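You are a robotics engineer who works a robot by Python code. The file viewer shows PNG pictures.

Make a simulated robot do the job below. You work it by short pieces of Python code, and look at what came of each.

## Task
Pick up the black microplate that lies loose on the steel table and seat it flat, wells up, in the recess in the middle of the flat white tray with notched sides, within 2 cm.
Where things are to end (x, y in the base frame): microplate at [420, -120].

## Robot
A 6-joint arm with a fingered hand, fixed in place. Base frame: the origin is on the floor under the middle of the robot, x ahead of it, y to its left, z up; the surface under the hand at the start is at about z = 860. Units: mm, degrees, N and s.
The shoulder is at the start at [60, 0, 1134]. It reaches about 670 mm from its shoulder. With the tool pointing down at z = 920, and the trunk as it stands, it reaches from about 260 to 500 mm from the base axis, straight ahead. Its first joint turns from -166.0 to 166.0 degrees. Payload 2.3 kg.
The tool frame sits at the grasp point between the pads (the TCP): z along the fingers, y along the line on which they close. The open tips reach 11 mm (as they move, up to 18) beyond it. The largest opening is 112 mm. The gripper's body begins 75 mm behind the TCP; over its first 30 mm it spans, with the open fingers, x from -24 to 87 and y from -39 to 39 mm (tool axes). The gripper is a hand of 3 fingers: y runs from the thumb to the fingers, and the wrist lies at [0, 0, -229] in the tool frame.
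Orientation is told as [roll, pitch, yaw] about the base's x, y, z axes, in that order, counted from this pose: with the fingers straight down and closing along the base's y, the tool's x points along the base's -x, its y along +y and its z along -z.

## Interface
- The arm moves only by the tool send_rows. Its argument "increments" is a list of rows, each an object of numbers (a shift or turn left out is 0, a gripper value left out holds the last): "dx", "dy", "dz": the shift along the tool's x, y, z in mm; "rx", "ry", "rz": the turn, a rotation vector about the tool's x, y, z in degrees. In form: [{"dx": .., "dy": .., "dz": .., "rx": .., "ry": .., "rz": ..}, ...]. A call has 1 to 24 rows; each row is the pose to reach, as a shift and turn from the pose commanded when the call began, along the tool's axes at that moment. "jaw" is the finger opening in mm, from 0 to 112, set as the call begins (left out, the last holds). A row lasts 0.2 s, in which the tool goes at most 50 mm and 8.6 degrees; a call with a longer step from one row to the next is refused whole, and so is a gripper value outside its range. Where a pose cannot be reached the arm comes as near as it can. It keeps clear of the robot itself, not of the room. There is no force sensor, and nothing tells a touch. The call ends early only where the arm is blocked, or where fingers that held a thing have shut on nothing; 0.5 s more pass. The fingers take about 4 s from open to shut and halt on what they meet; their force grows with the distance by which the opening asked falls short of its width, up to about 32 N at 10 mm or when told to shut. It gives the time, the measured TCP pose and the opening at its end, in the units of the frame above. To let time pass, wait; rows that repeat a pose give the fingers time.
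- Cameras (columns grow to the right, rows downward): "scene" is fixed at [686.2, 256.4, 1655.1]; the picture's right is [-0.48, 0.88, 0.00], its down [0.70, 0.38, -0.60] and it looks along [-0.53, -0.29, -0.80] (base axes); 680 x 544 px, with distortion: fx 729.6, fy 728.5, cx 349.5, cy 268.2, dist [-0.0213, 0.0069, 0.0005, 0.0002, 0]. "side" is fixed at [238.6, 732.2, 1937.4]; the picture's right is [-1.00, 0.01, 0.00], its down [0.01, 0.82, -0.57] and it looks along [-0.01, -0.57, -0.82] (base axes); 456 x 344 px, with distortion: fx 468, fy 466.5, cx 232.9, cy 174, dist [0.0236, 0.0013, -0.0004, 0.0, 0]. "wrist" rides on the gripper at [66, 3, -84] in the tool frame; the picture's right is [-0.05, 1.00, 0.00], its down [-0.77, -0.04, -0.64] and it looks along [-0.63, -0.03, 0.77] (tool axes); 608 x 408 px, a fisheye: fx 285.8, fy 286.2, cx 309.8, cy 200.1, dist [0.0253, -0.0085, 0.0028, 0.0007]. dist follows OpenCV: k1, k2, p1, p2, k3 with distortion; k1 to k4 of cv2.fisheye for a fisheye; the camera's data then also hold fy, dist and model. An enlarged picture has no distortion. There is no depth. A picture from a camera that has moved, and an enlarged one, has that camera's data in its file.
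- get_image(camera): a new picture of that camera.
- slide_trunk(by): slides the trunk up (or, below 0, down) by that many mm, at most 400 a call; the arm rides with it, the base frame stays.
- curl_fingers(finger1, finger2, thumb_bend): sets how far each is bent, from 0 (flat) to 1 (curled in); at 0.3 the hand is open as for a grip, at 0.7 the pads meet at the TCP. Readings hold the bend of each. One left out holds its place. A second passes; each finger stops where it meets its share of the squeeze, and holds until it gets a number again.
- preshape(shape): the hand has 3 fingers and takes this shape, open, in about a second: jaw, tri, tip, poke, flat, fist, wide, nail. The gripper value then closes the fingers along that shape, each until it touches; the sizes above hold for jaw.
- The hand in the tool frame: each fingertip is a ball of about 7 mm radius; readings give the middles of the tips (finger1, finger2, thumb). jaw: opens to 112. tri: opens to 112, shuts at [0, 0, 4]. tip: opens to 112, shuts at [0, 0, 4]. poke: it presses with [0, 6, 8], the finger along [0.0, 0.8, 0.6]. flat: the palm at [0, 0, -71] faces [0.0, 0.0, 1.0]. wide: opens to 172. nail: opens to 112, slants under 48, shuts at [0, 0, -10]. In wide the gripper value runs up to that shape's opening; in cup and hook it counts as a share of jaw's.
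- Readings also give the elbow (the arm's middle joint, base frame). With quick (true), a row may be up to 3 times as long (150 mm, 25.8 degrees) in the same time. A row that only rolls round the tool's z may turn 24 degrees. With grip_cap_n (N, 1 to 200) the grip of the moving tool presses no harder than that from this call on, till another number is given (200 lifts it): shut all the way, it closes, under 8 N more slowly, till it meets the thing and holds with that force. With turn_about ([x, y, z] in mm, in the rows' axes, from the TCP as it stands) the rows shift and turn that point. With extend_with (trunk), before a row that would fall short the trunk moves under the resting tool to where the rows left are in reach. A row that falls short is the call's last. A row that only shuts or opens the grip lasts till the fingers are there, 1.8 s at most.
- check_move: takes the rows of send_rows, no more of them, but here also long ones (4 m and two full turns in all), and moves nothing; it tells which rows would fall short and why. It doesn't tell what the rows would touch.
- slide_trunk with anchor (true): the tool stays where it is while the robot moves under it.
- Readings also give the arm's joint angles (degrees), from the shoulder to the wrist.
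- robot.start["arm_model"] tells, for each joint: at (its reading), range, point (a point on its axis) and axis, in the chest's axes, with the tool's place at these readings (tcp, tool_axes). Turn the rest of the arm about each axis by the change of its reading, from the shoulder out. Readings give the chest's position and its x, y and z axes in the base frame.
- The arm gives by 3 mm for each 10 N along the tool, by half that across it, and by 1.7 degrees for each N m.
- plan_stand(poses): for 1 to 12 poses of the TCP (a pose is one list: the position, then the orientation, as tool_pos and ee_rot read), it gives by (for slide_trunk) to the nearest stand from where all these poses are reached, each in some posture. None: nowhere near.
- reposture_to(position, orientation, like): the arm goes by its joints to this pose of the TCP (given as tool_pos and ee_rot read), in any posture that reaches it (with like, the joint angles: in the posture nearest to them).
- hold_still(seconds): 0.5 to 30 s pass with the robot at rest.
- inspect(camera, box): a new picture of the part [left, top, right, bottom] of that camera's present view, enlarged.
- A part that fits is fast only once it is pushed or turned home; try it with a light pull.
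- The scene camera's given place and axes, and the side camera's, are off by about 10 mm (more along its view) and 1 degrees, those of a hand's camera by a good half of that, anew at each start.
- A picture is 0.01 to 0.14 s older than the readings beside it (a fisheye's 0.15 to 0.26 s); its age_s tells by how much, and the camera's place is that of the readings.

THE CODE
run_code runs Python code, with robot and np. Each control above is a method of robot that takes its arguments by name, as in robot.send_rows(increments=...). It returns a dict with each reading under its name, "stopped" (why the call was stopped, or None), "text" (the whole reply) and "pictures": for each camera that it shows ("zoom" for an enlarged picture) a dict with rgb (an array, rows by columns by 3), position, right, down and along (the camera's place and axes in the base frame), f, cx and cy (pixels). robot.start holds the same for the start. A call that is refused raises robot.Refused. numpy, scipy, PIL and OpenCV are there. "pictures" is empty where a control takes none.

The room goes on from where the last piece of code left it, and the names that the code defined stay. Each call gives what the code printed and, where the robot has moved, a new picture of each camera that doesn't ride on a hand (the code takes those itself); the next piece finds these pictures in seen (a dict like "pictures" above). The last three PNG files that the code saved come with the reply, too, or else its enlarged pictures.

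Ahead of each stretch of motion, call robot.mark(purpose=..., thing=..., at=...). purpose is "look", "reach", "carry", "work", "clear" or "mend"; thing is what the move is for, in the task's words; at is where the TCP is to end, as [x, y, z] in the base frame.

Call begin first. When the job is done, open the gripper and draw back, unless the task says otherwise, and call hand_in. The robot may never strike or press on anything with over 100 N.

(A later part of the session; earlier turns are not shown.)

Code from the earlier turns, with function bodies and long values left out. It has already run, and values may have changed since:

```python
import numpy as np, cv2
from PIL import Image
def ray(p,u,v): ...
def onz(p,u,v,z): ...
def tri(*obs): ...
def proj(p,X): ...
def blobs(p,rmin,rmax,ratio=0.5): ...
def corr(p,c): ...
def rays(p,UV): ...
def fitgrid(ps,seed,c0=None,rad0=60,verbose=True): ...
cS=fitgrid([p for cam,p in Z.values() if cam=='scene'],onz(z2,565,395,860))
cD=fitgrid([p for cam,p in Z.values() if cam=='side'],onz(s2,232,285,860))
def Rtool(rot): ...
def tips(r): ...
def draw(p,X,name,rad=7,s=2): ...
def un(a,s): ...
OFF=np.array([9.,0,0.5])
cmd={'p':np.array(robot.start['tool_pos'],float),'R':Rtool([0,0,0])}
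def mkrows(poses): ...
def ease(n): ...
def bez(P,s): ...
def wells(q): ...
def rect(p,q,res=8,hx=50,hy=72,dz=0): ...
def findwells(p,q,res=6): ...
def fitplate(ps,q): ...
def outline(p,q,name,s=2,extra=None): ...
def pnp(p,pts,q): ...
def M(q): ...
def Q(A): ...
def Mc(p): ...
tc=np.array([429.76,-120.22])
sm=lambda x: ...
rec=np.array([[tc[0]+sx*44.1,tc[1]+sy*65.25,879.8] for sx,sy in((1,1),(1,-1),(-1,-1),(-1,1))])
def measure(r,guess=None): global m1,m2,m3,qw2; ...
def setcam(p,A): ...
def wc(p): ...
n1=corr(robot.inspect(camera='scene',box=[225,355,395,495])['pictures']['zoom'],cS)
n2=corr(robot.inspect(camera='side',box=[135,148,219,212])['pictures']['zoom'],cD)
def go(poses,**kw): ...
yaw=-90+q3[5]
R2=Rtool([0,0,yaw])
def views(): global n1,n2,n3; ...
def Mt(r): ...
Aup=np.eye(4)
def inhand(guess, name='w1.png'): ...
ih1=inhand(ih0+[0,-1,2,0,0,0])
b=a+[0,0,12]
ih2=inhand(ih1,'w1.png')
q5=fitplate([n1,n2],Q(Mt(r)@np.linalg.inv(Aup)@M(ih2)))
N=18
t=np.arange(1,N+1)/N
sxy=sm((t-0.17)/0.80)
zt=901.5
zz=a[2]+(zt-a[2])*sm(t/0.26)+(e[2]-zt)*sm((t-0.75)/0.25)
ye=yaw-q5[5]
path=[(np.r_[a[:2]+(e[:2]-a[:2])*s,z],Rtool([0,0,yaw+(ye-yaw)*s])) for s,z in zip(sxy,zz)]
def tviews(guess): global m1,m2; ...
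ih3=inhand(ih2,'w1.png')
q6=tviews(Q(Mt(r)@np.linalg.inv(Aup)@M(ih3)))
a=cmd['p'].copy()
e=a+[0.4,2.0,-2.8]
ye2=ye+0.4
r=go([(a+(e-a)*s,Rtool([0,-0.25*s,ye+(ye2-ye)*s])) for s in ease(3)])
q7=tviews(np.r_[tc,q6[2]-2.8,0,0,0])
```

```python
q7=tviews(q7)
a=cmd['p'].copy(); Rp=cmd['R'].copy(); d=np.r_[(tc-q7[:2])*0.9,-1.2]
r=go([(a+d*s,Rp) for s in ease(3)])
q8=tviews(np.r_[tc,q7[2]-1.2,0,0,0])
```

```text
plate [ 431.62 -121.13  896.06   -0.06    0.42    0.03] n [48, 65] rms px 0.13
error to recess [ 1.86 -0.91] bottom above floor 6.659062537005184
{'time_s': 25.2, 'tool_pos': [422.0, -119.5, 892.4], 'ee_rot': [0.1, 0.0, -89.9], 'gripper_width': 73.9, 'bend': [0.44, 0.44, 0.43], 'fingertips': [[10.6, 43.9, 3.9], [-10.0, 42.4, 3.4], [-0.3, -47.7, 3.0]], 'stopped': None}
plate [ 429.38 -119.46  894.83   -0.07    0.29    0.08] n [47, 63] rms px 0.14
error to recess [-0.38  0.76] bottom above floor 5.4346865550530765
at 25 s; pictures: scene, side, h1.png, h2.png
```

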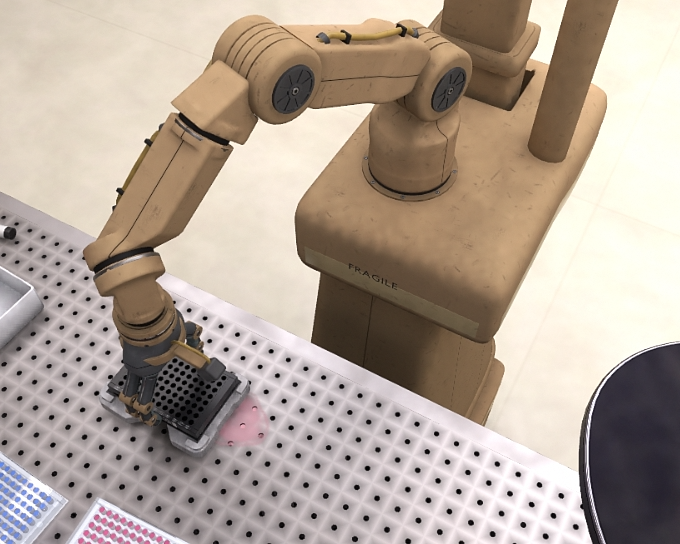

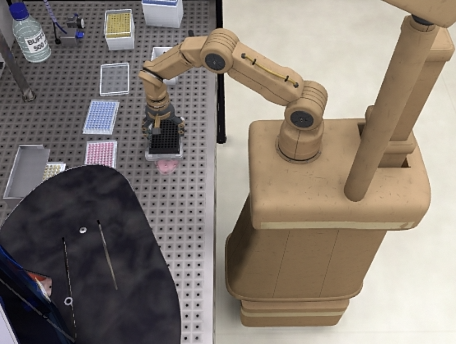

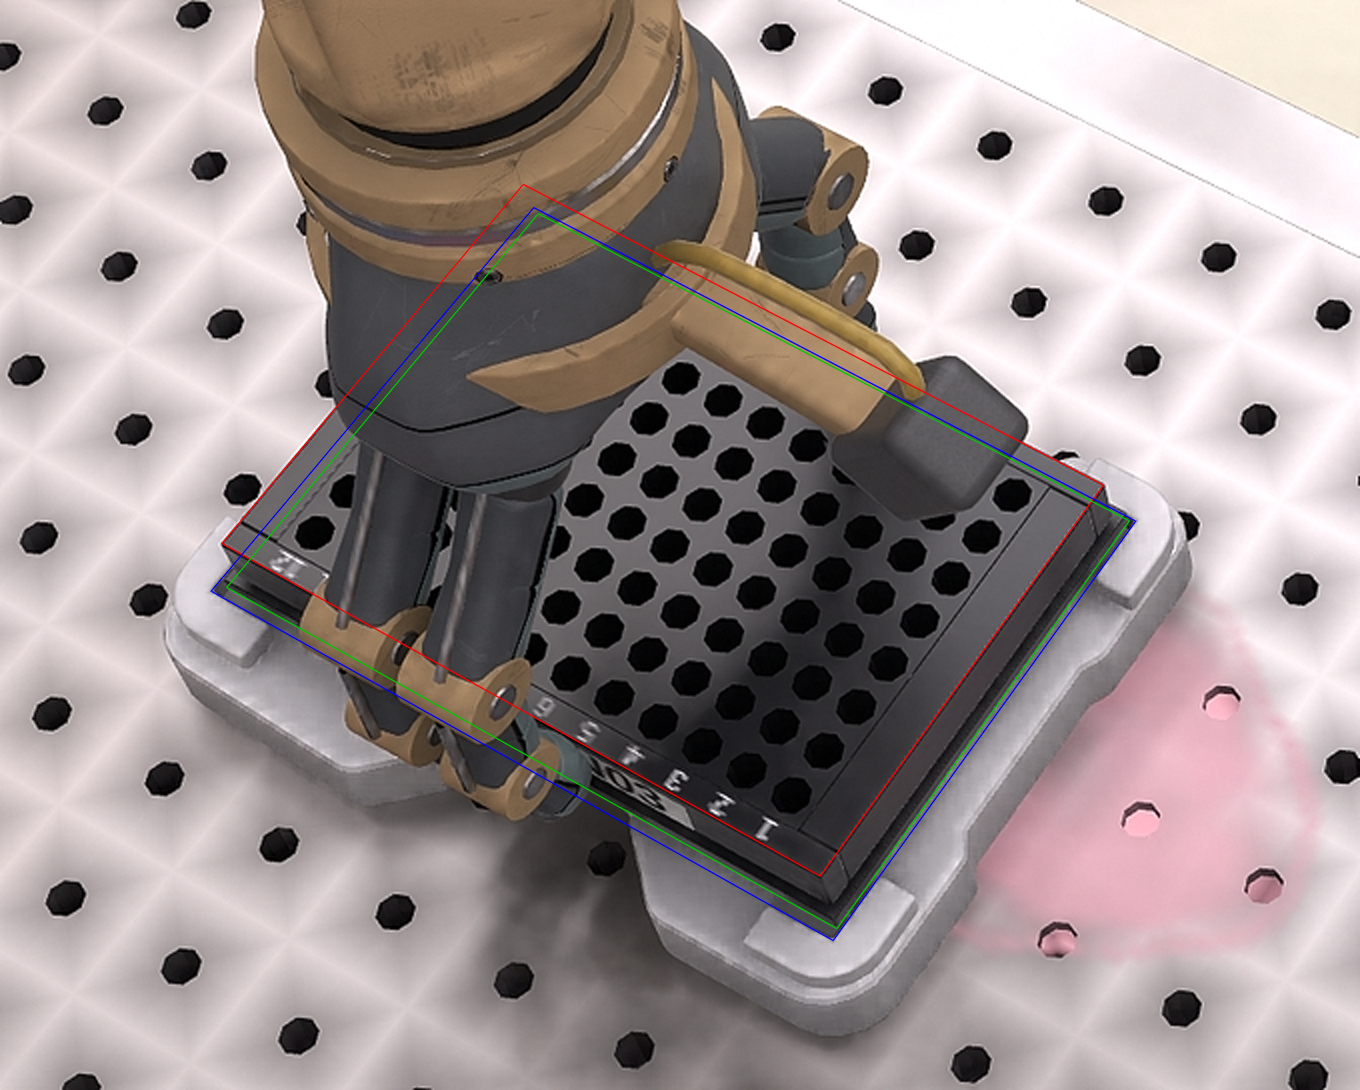

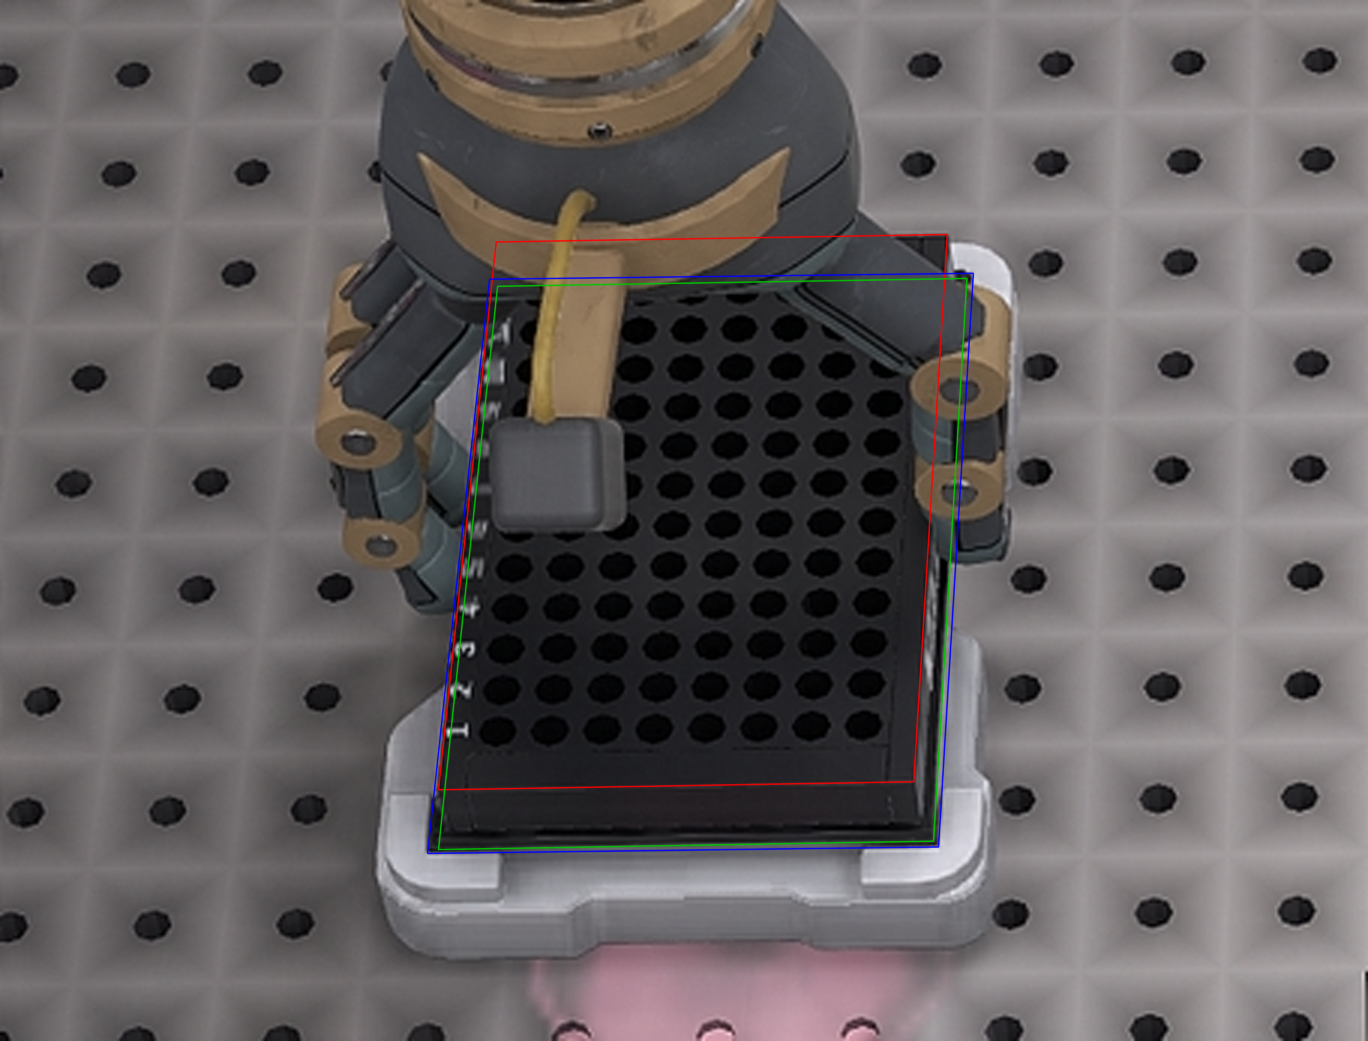

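```python
a=cmd['p'].copy(); d=np.array([0.0,-0.5,-6.0])
r=go([(a+np.r_[d[:2]*min(1,3*s),d[2]*s],Rp) for s in (0.25,0.55,0.85,1.0)])
ih4=inhand(ih3,'w1.png')
q9=tviews(Q(Mt(r)@np.linalg.inv(Aup)@M(ih4)))
```

```text
{'time_s': 26.1, 'tool_pos': [420.7, -120.7, 888.1], 'ee_rot': [0.2, 0.0, -89.8], 'gripper_width': 73.8, 'bend': [0.44, 0.44, 0.43], 'fingertips': [[10.6, 43.9, 3.9], [-10.0, 42.4, 3.4], [-0.3, -47.7, 3.0]], 'stopped': None}
in hand: plate [-1.62  1.08  1.75  0.07  0.56 -0.21] n [76] rms px 0.34
plate [ 428.7  -119.67  890.18   -0.1     0.09    0.01] n [47, 65] rms px 0.15
error to recess [-1.06  0.55] bottom above floor 0.7798344994344006
at 26 s; pictures: scene, side, w1.png, h1.png, h2.png
```

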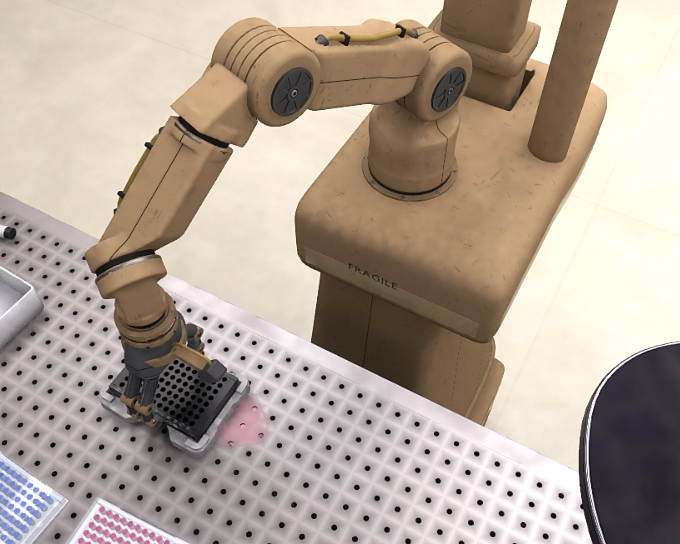

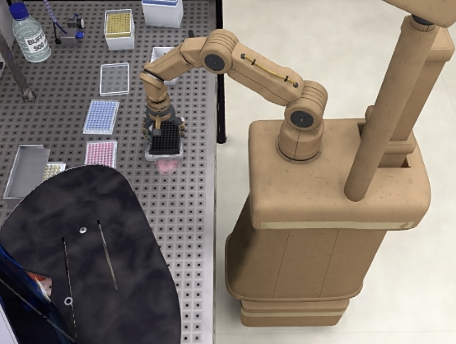

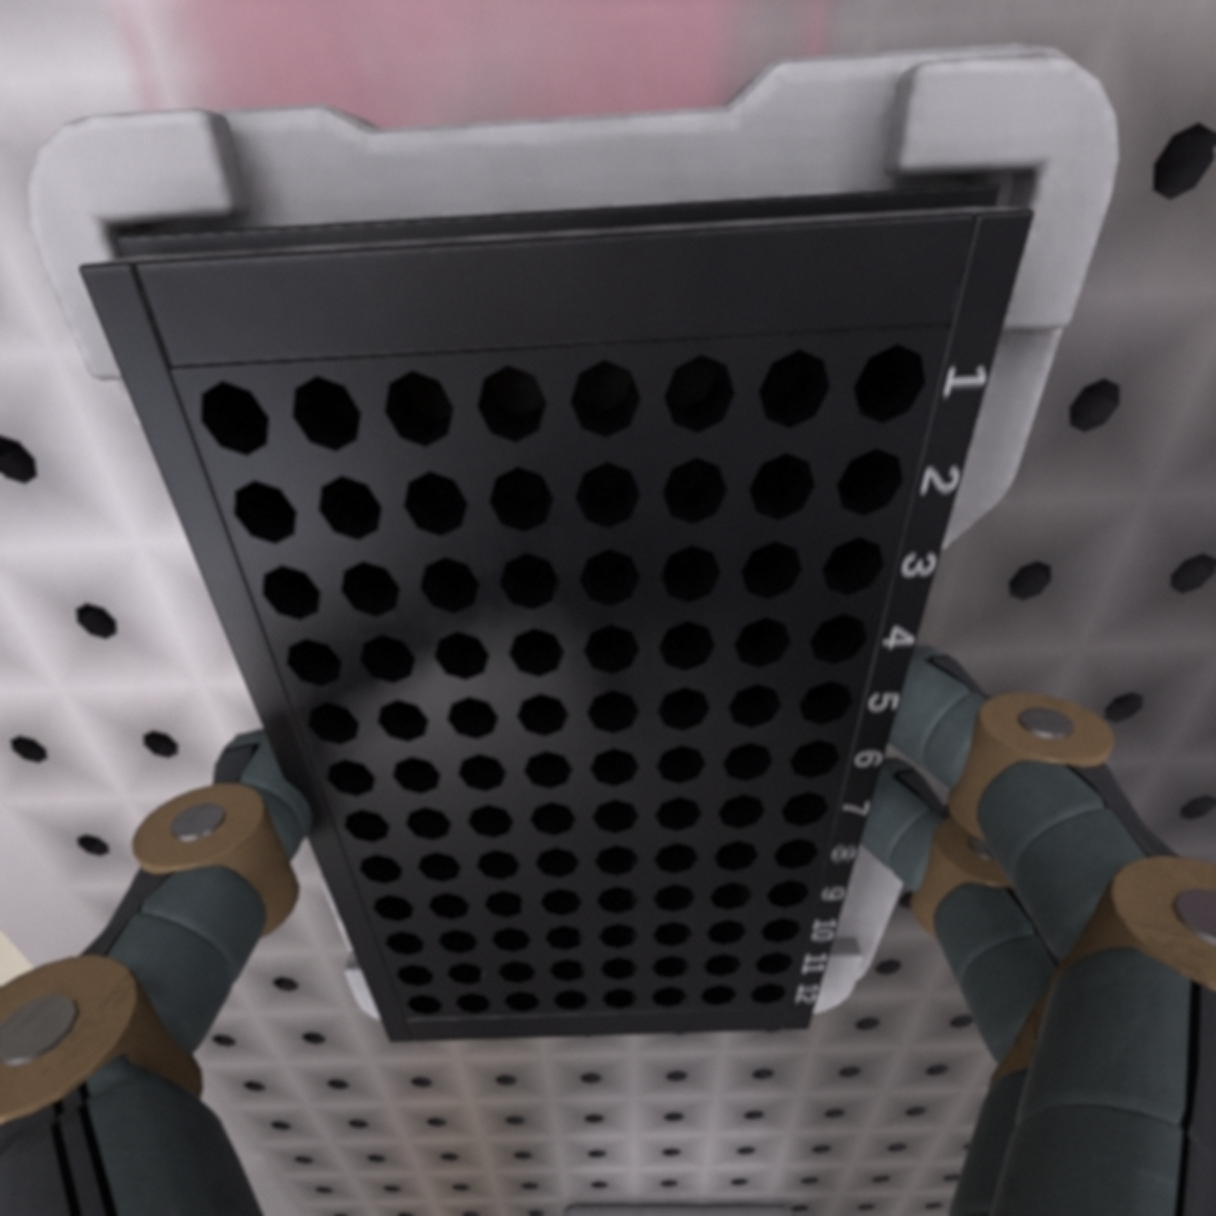

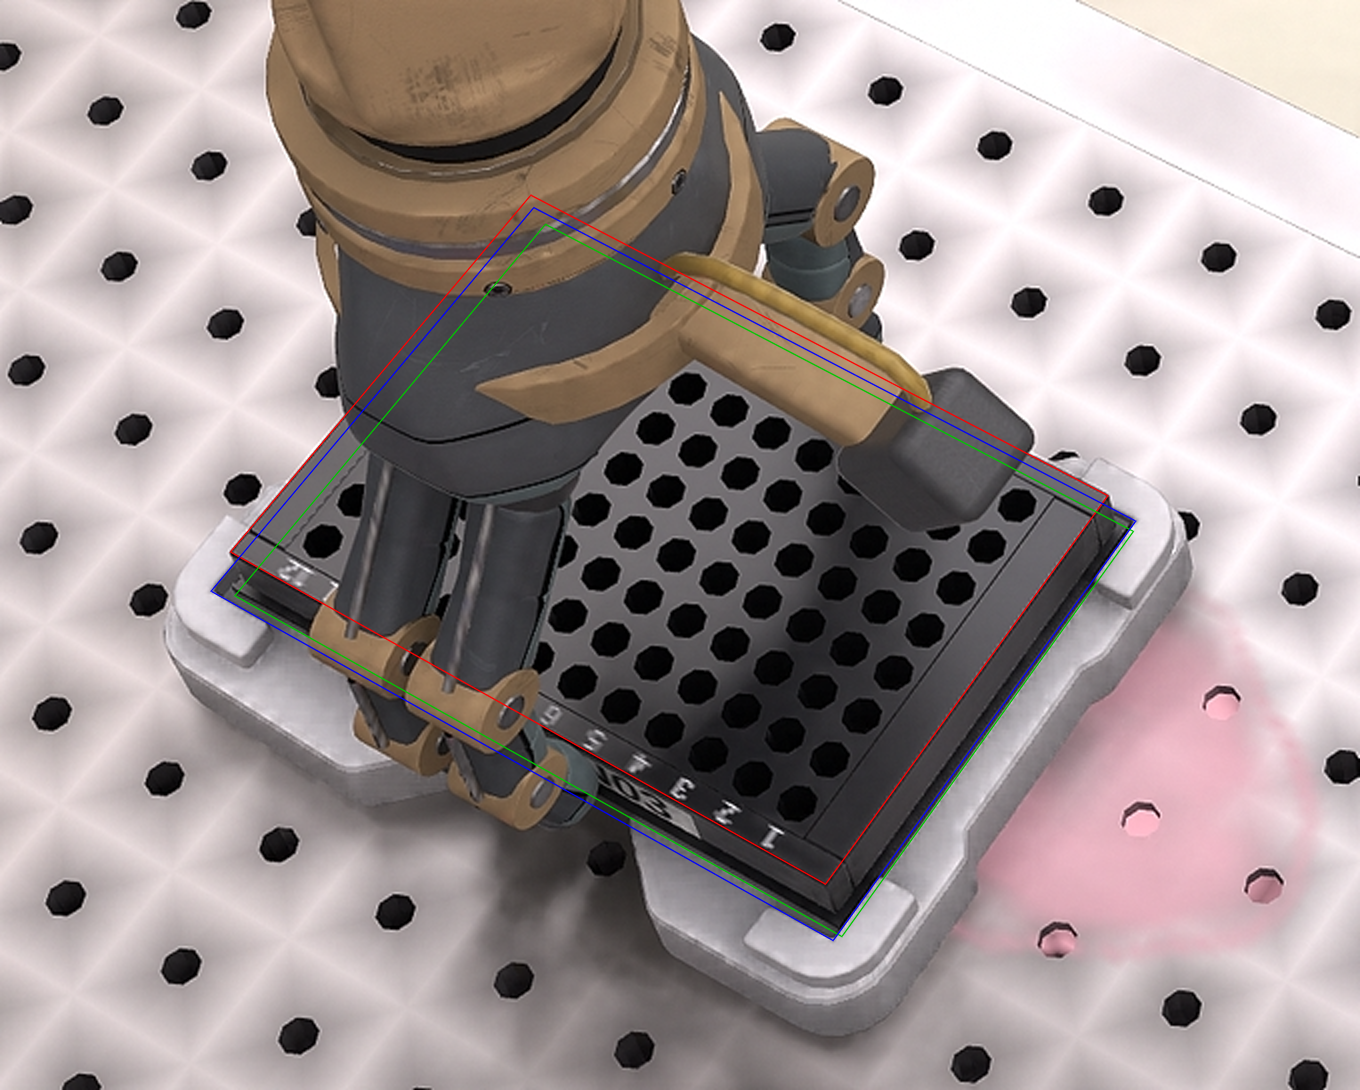

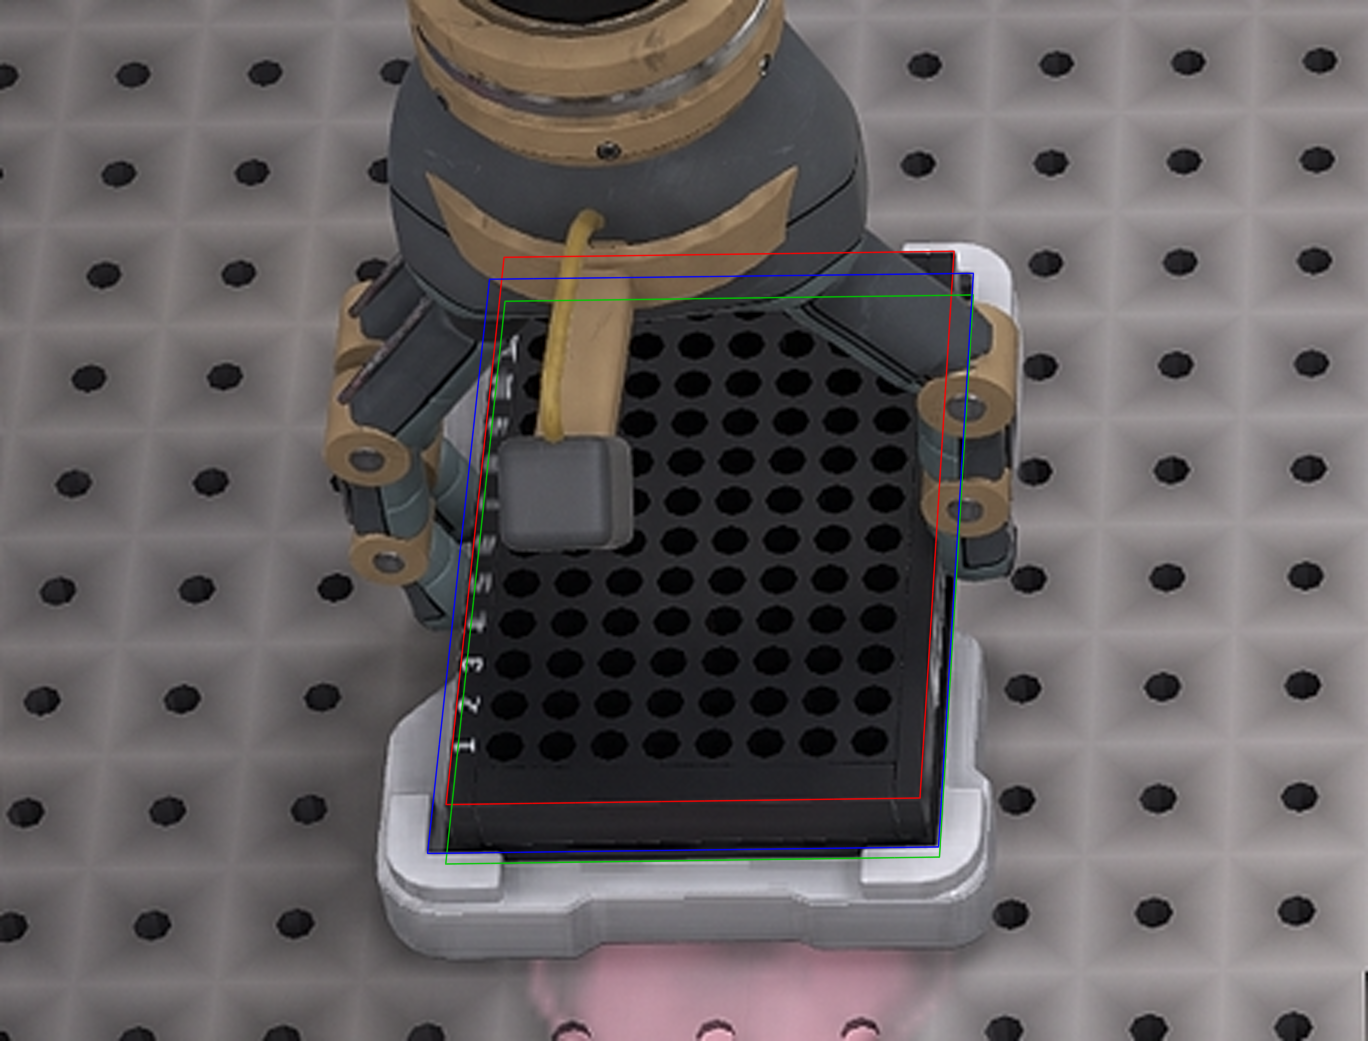

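```python
a=cmd['p'].copy(); e=np.array([385.,-110.,990.])
robot.mark(purpose='clear',thing='black microplate',at=[float(x) for x in e])
r=go([(a,Rp)],jaw=100)
if r['gripper_width']>94:
    r=go([(bez([a,a+[0,0,50],a+[0,0,80],e],s),Rp) for s in ease(9)])
q10=tviews(q9)
f1=robot.inspect(camera='scene',box=[85,315,275,467])['pictures']['zoom']
Image.fromarray(cv2.resize(f1['rgb'],None,fx=2,fy=2,interpolation=cv2.INTER_CUBIC)).save('h1.png')
Image.fromarray(cv2.resize(robot.get_image(camera='wrist')['pictures']['wrist']['rgb'],None,fx=2,fy=2,interpolation=cv2.INTER_CUBIC)).save('w1.png')
print('base frame',q10[:3]-OFF)
```

```text
{'time_s': 27.6, 'tool_pos': [420.5, -119.3, 886.5], 'ee_rot': [0.1, 0.0, -89.8], 'gripper_width': 98.4, 'bend': [0.34, 0.35, 0.35], 'fingertips': [[9.8, 57.5, 3.7], [-9.6, 56.4, 4.2], [-0.1, -57.9, 3.1]], 'stopped': None}
{'time_s': 29.8, 'tool_pos': [385.8, -110.1, 990.8], 'ee_rot': [0.2, 0.0, -89.8], 'gripper_width': 98.5, 'bend': [0.34, 0.35, 0.35], 'fingertips': [[9.8, 57.5, 3.7], [-9.6, 56.4, 4.2], [-0.1, -57.9, 3.1]], 'stopped': None}
plate [ 428.7  -119.67  890.08   -0.07   -0.03    0.03] n [87, 87] rms px 0.16
error to recess [-1.06  0.55] bottom above floor 0.6820713168414159
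base frame [ 419.7  -119.67  889.58]
at 30 s; pictures: scene, side, h2.png, h1.png, w1.png
```

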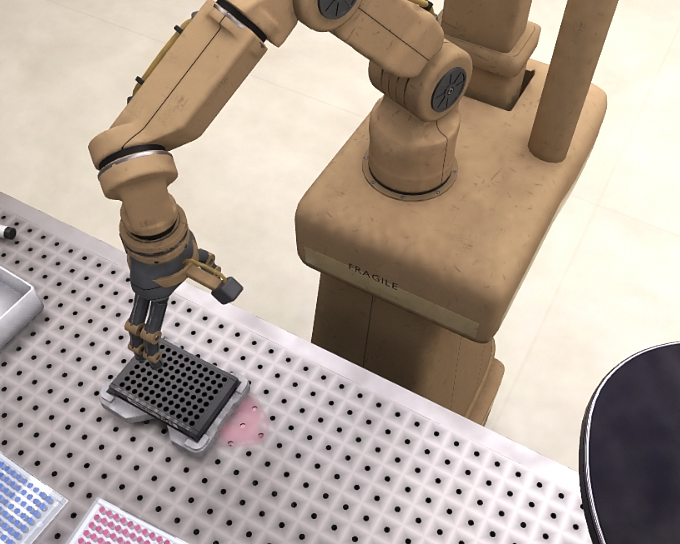

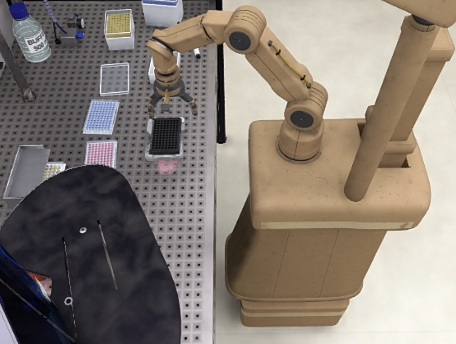

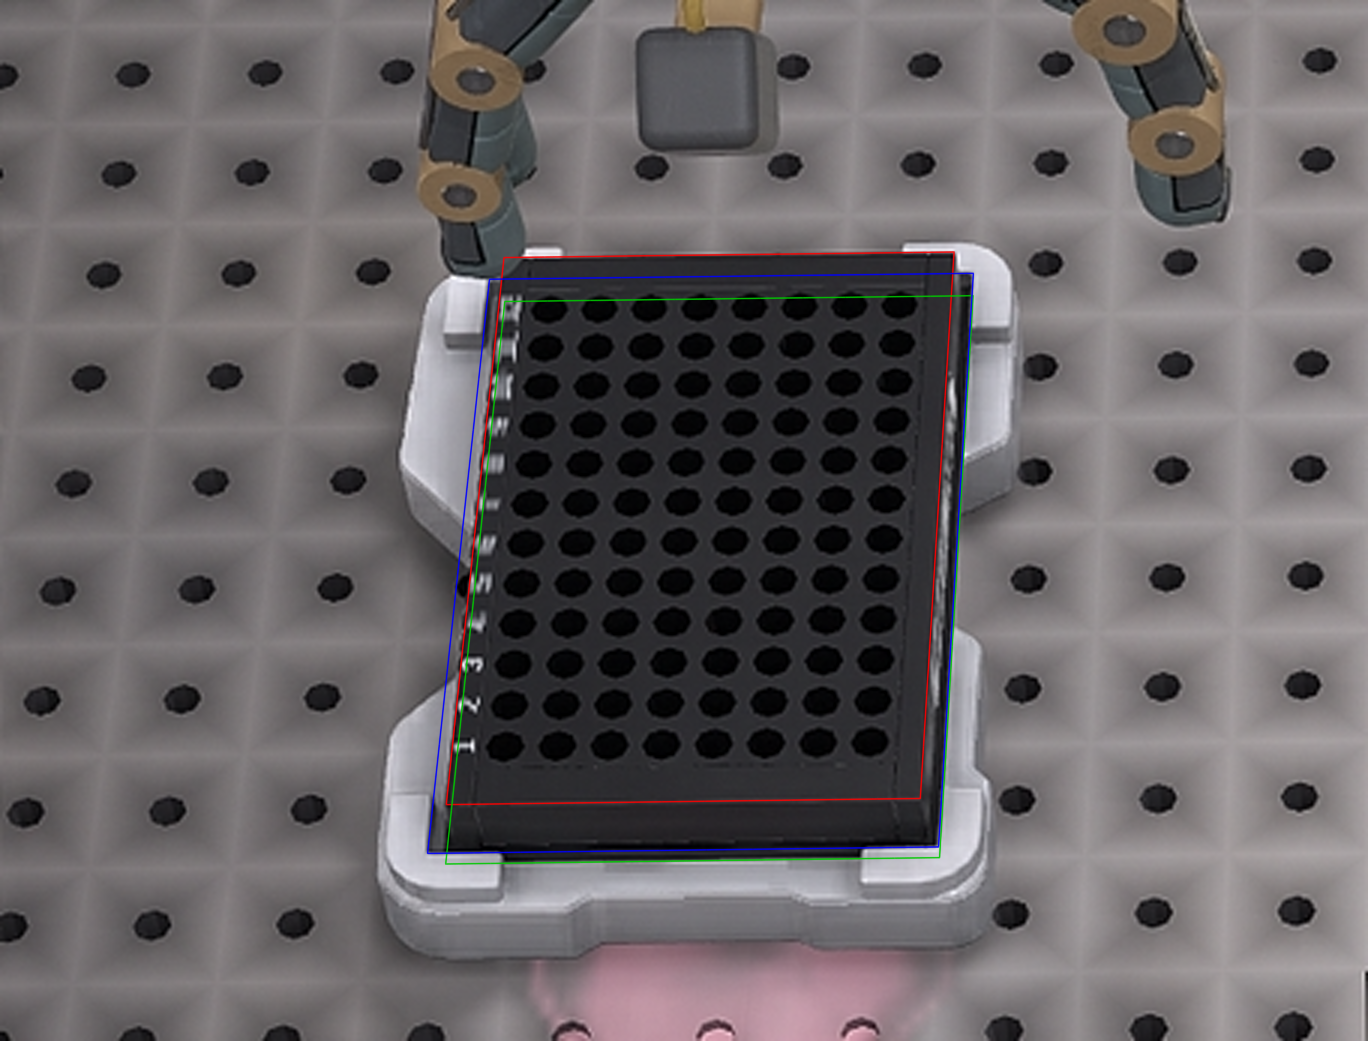

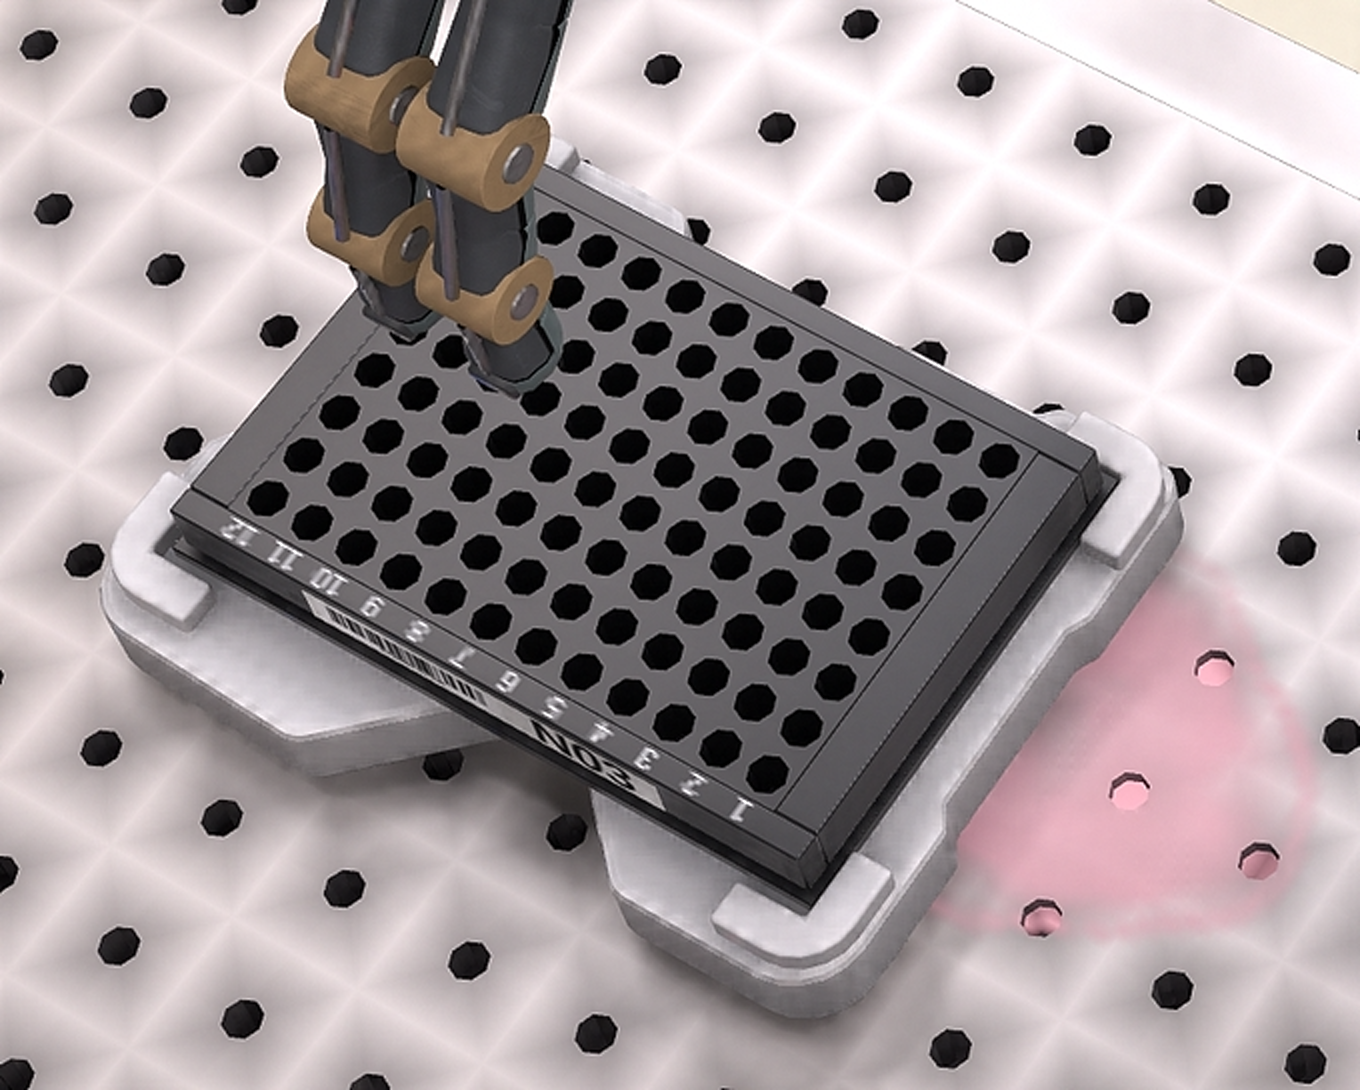

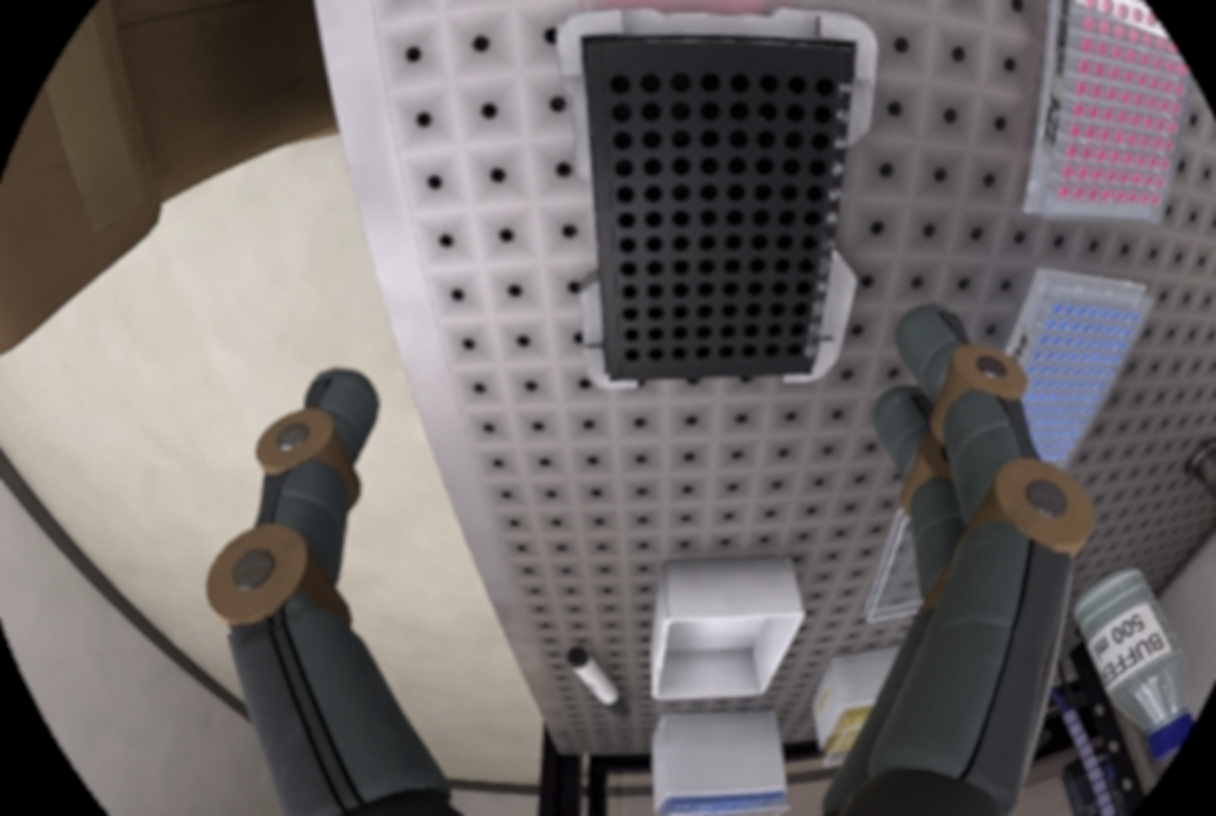

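Request:
hand_in()

```text
Handed in.
```

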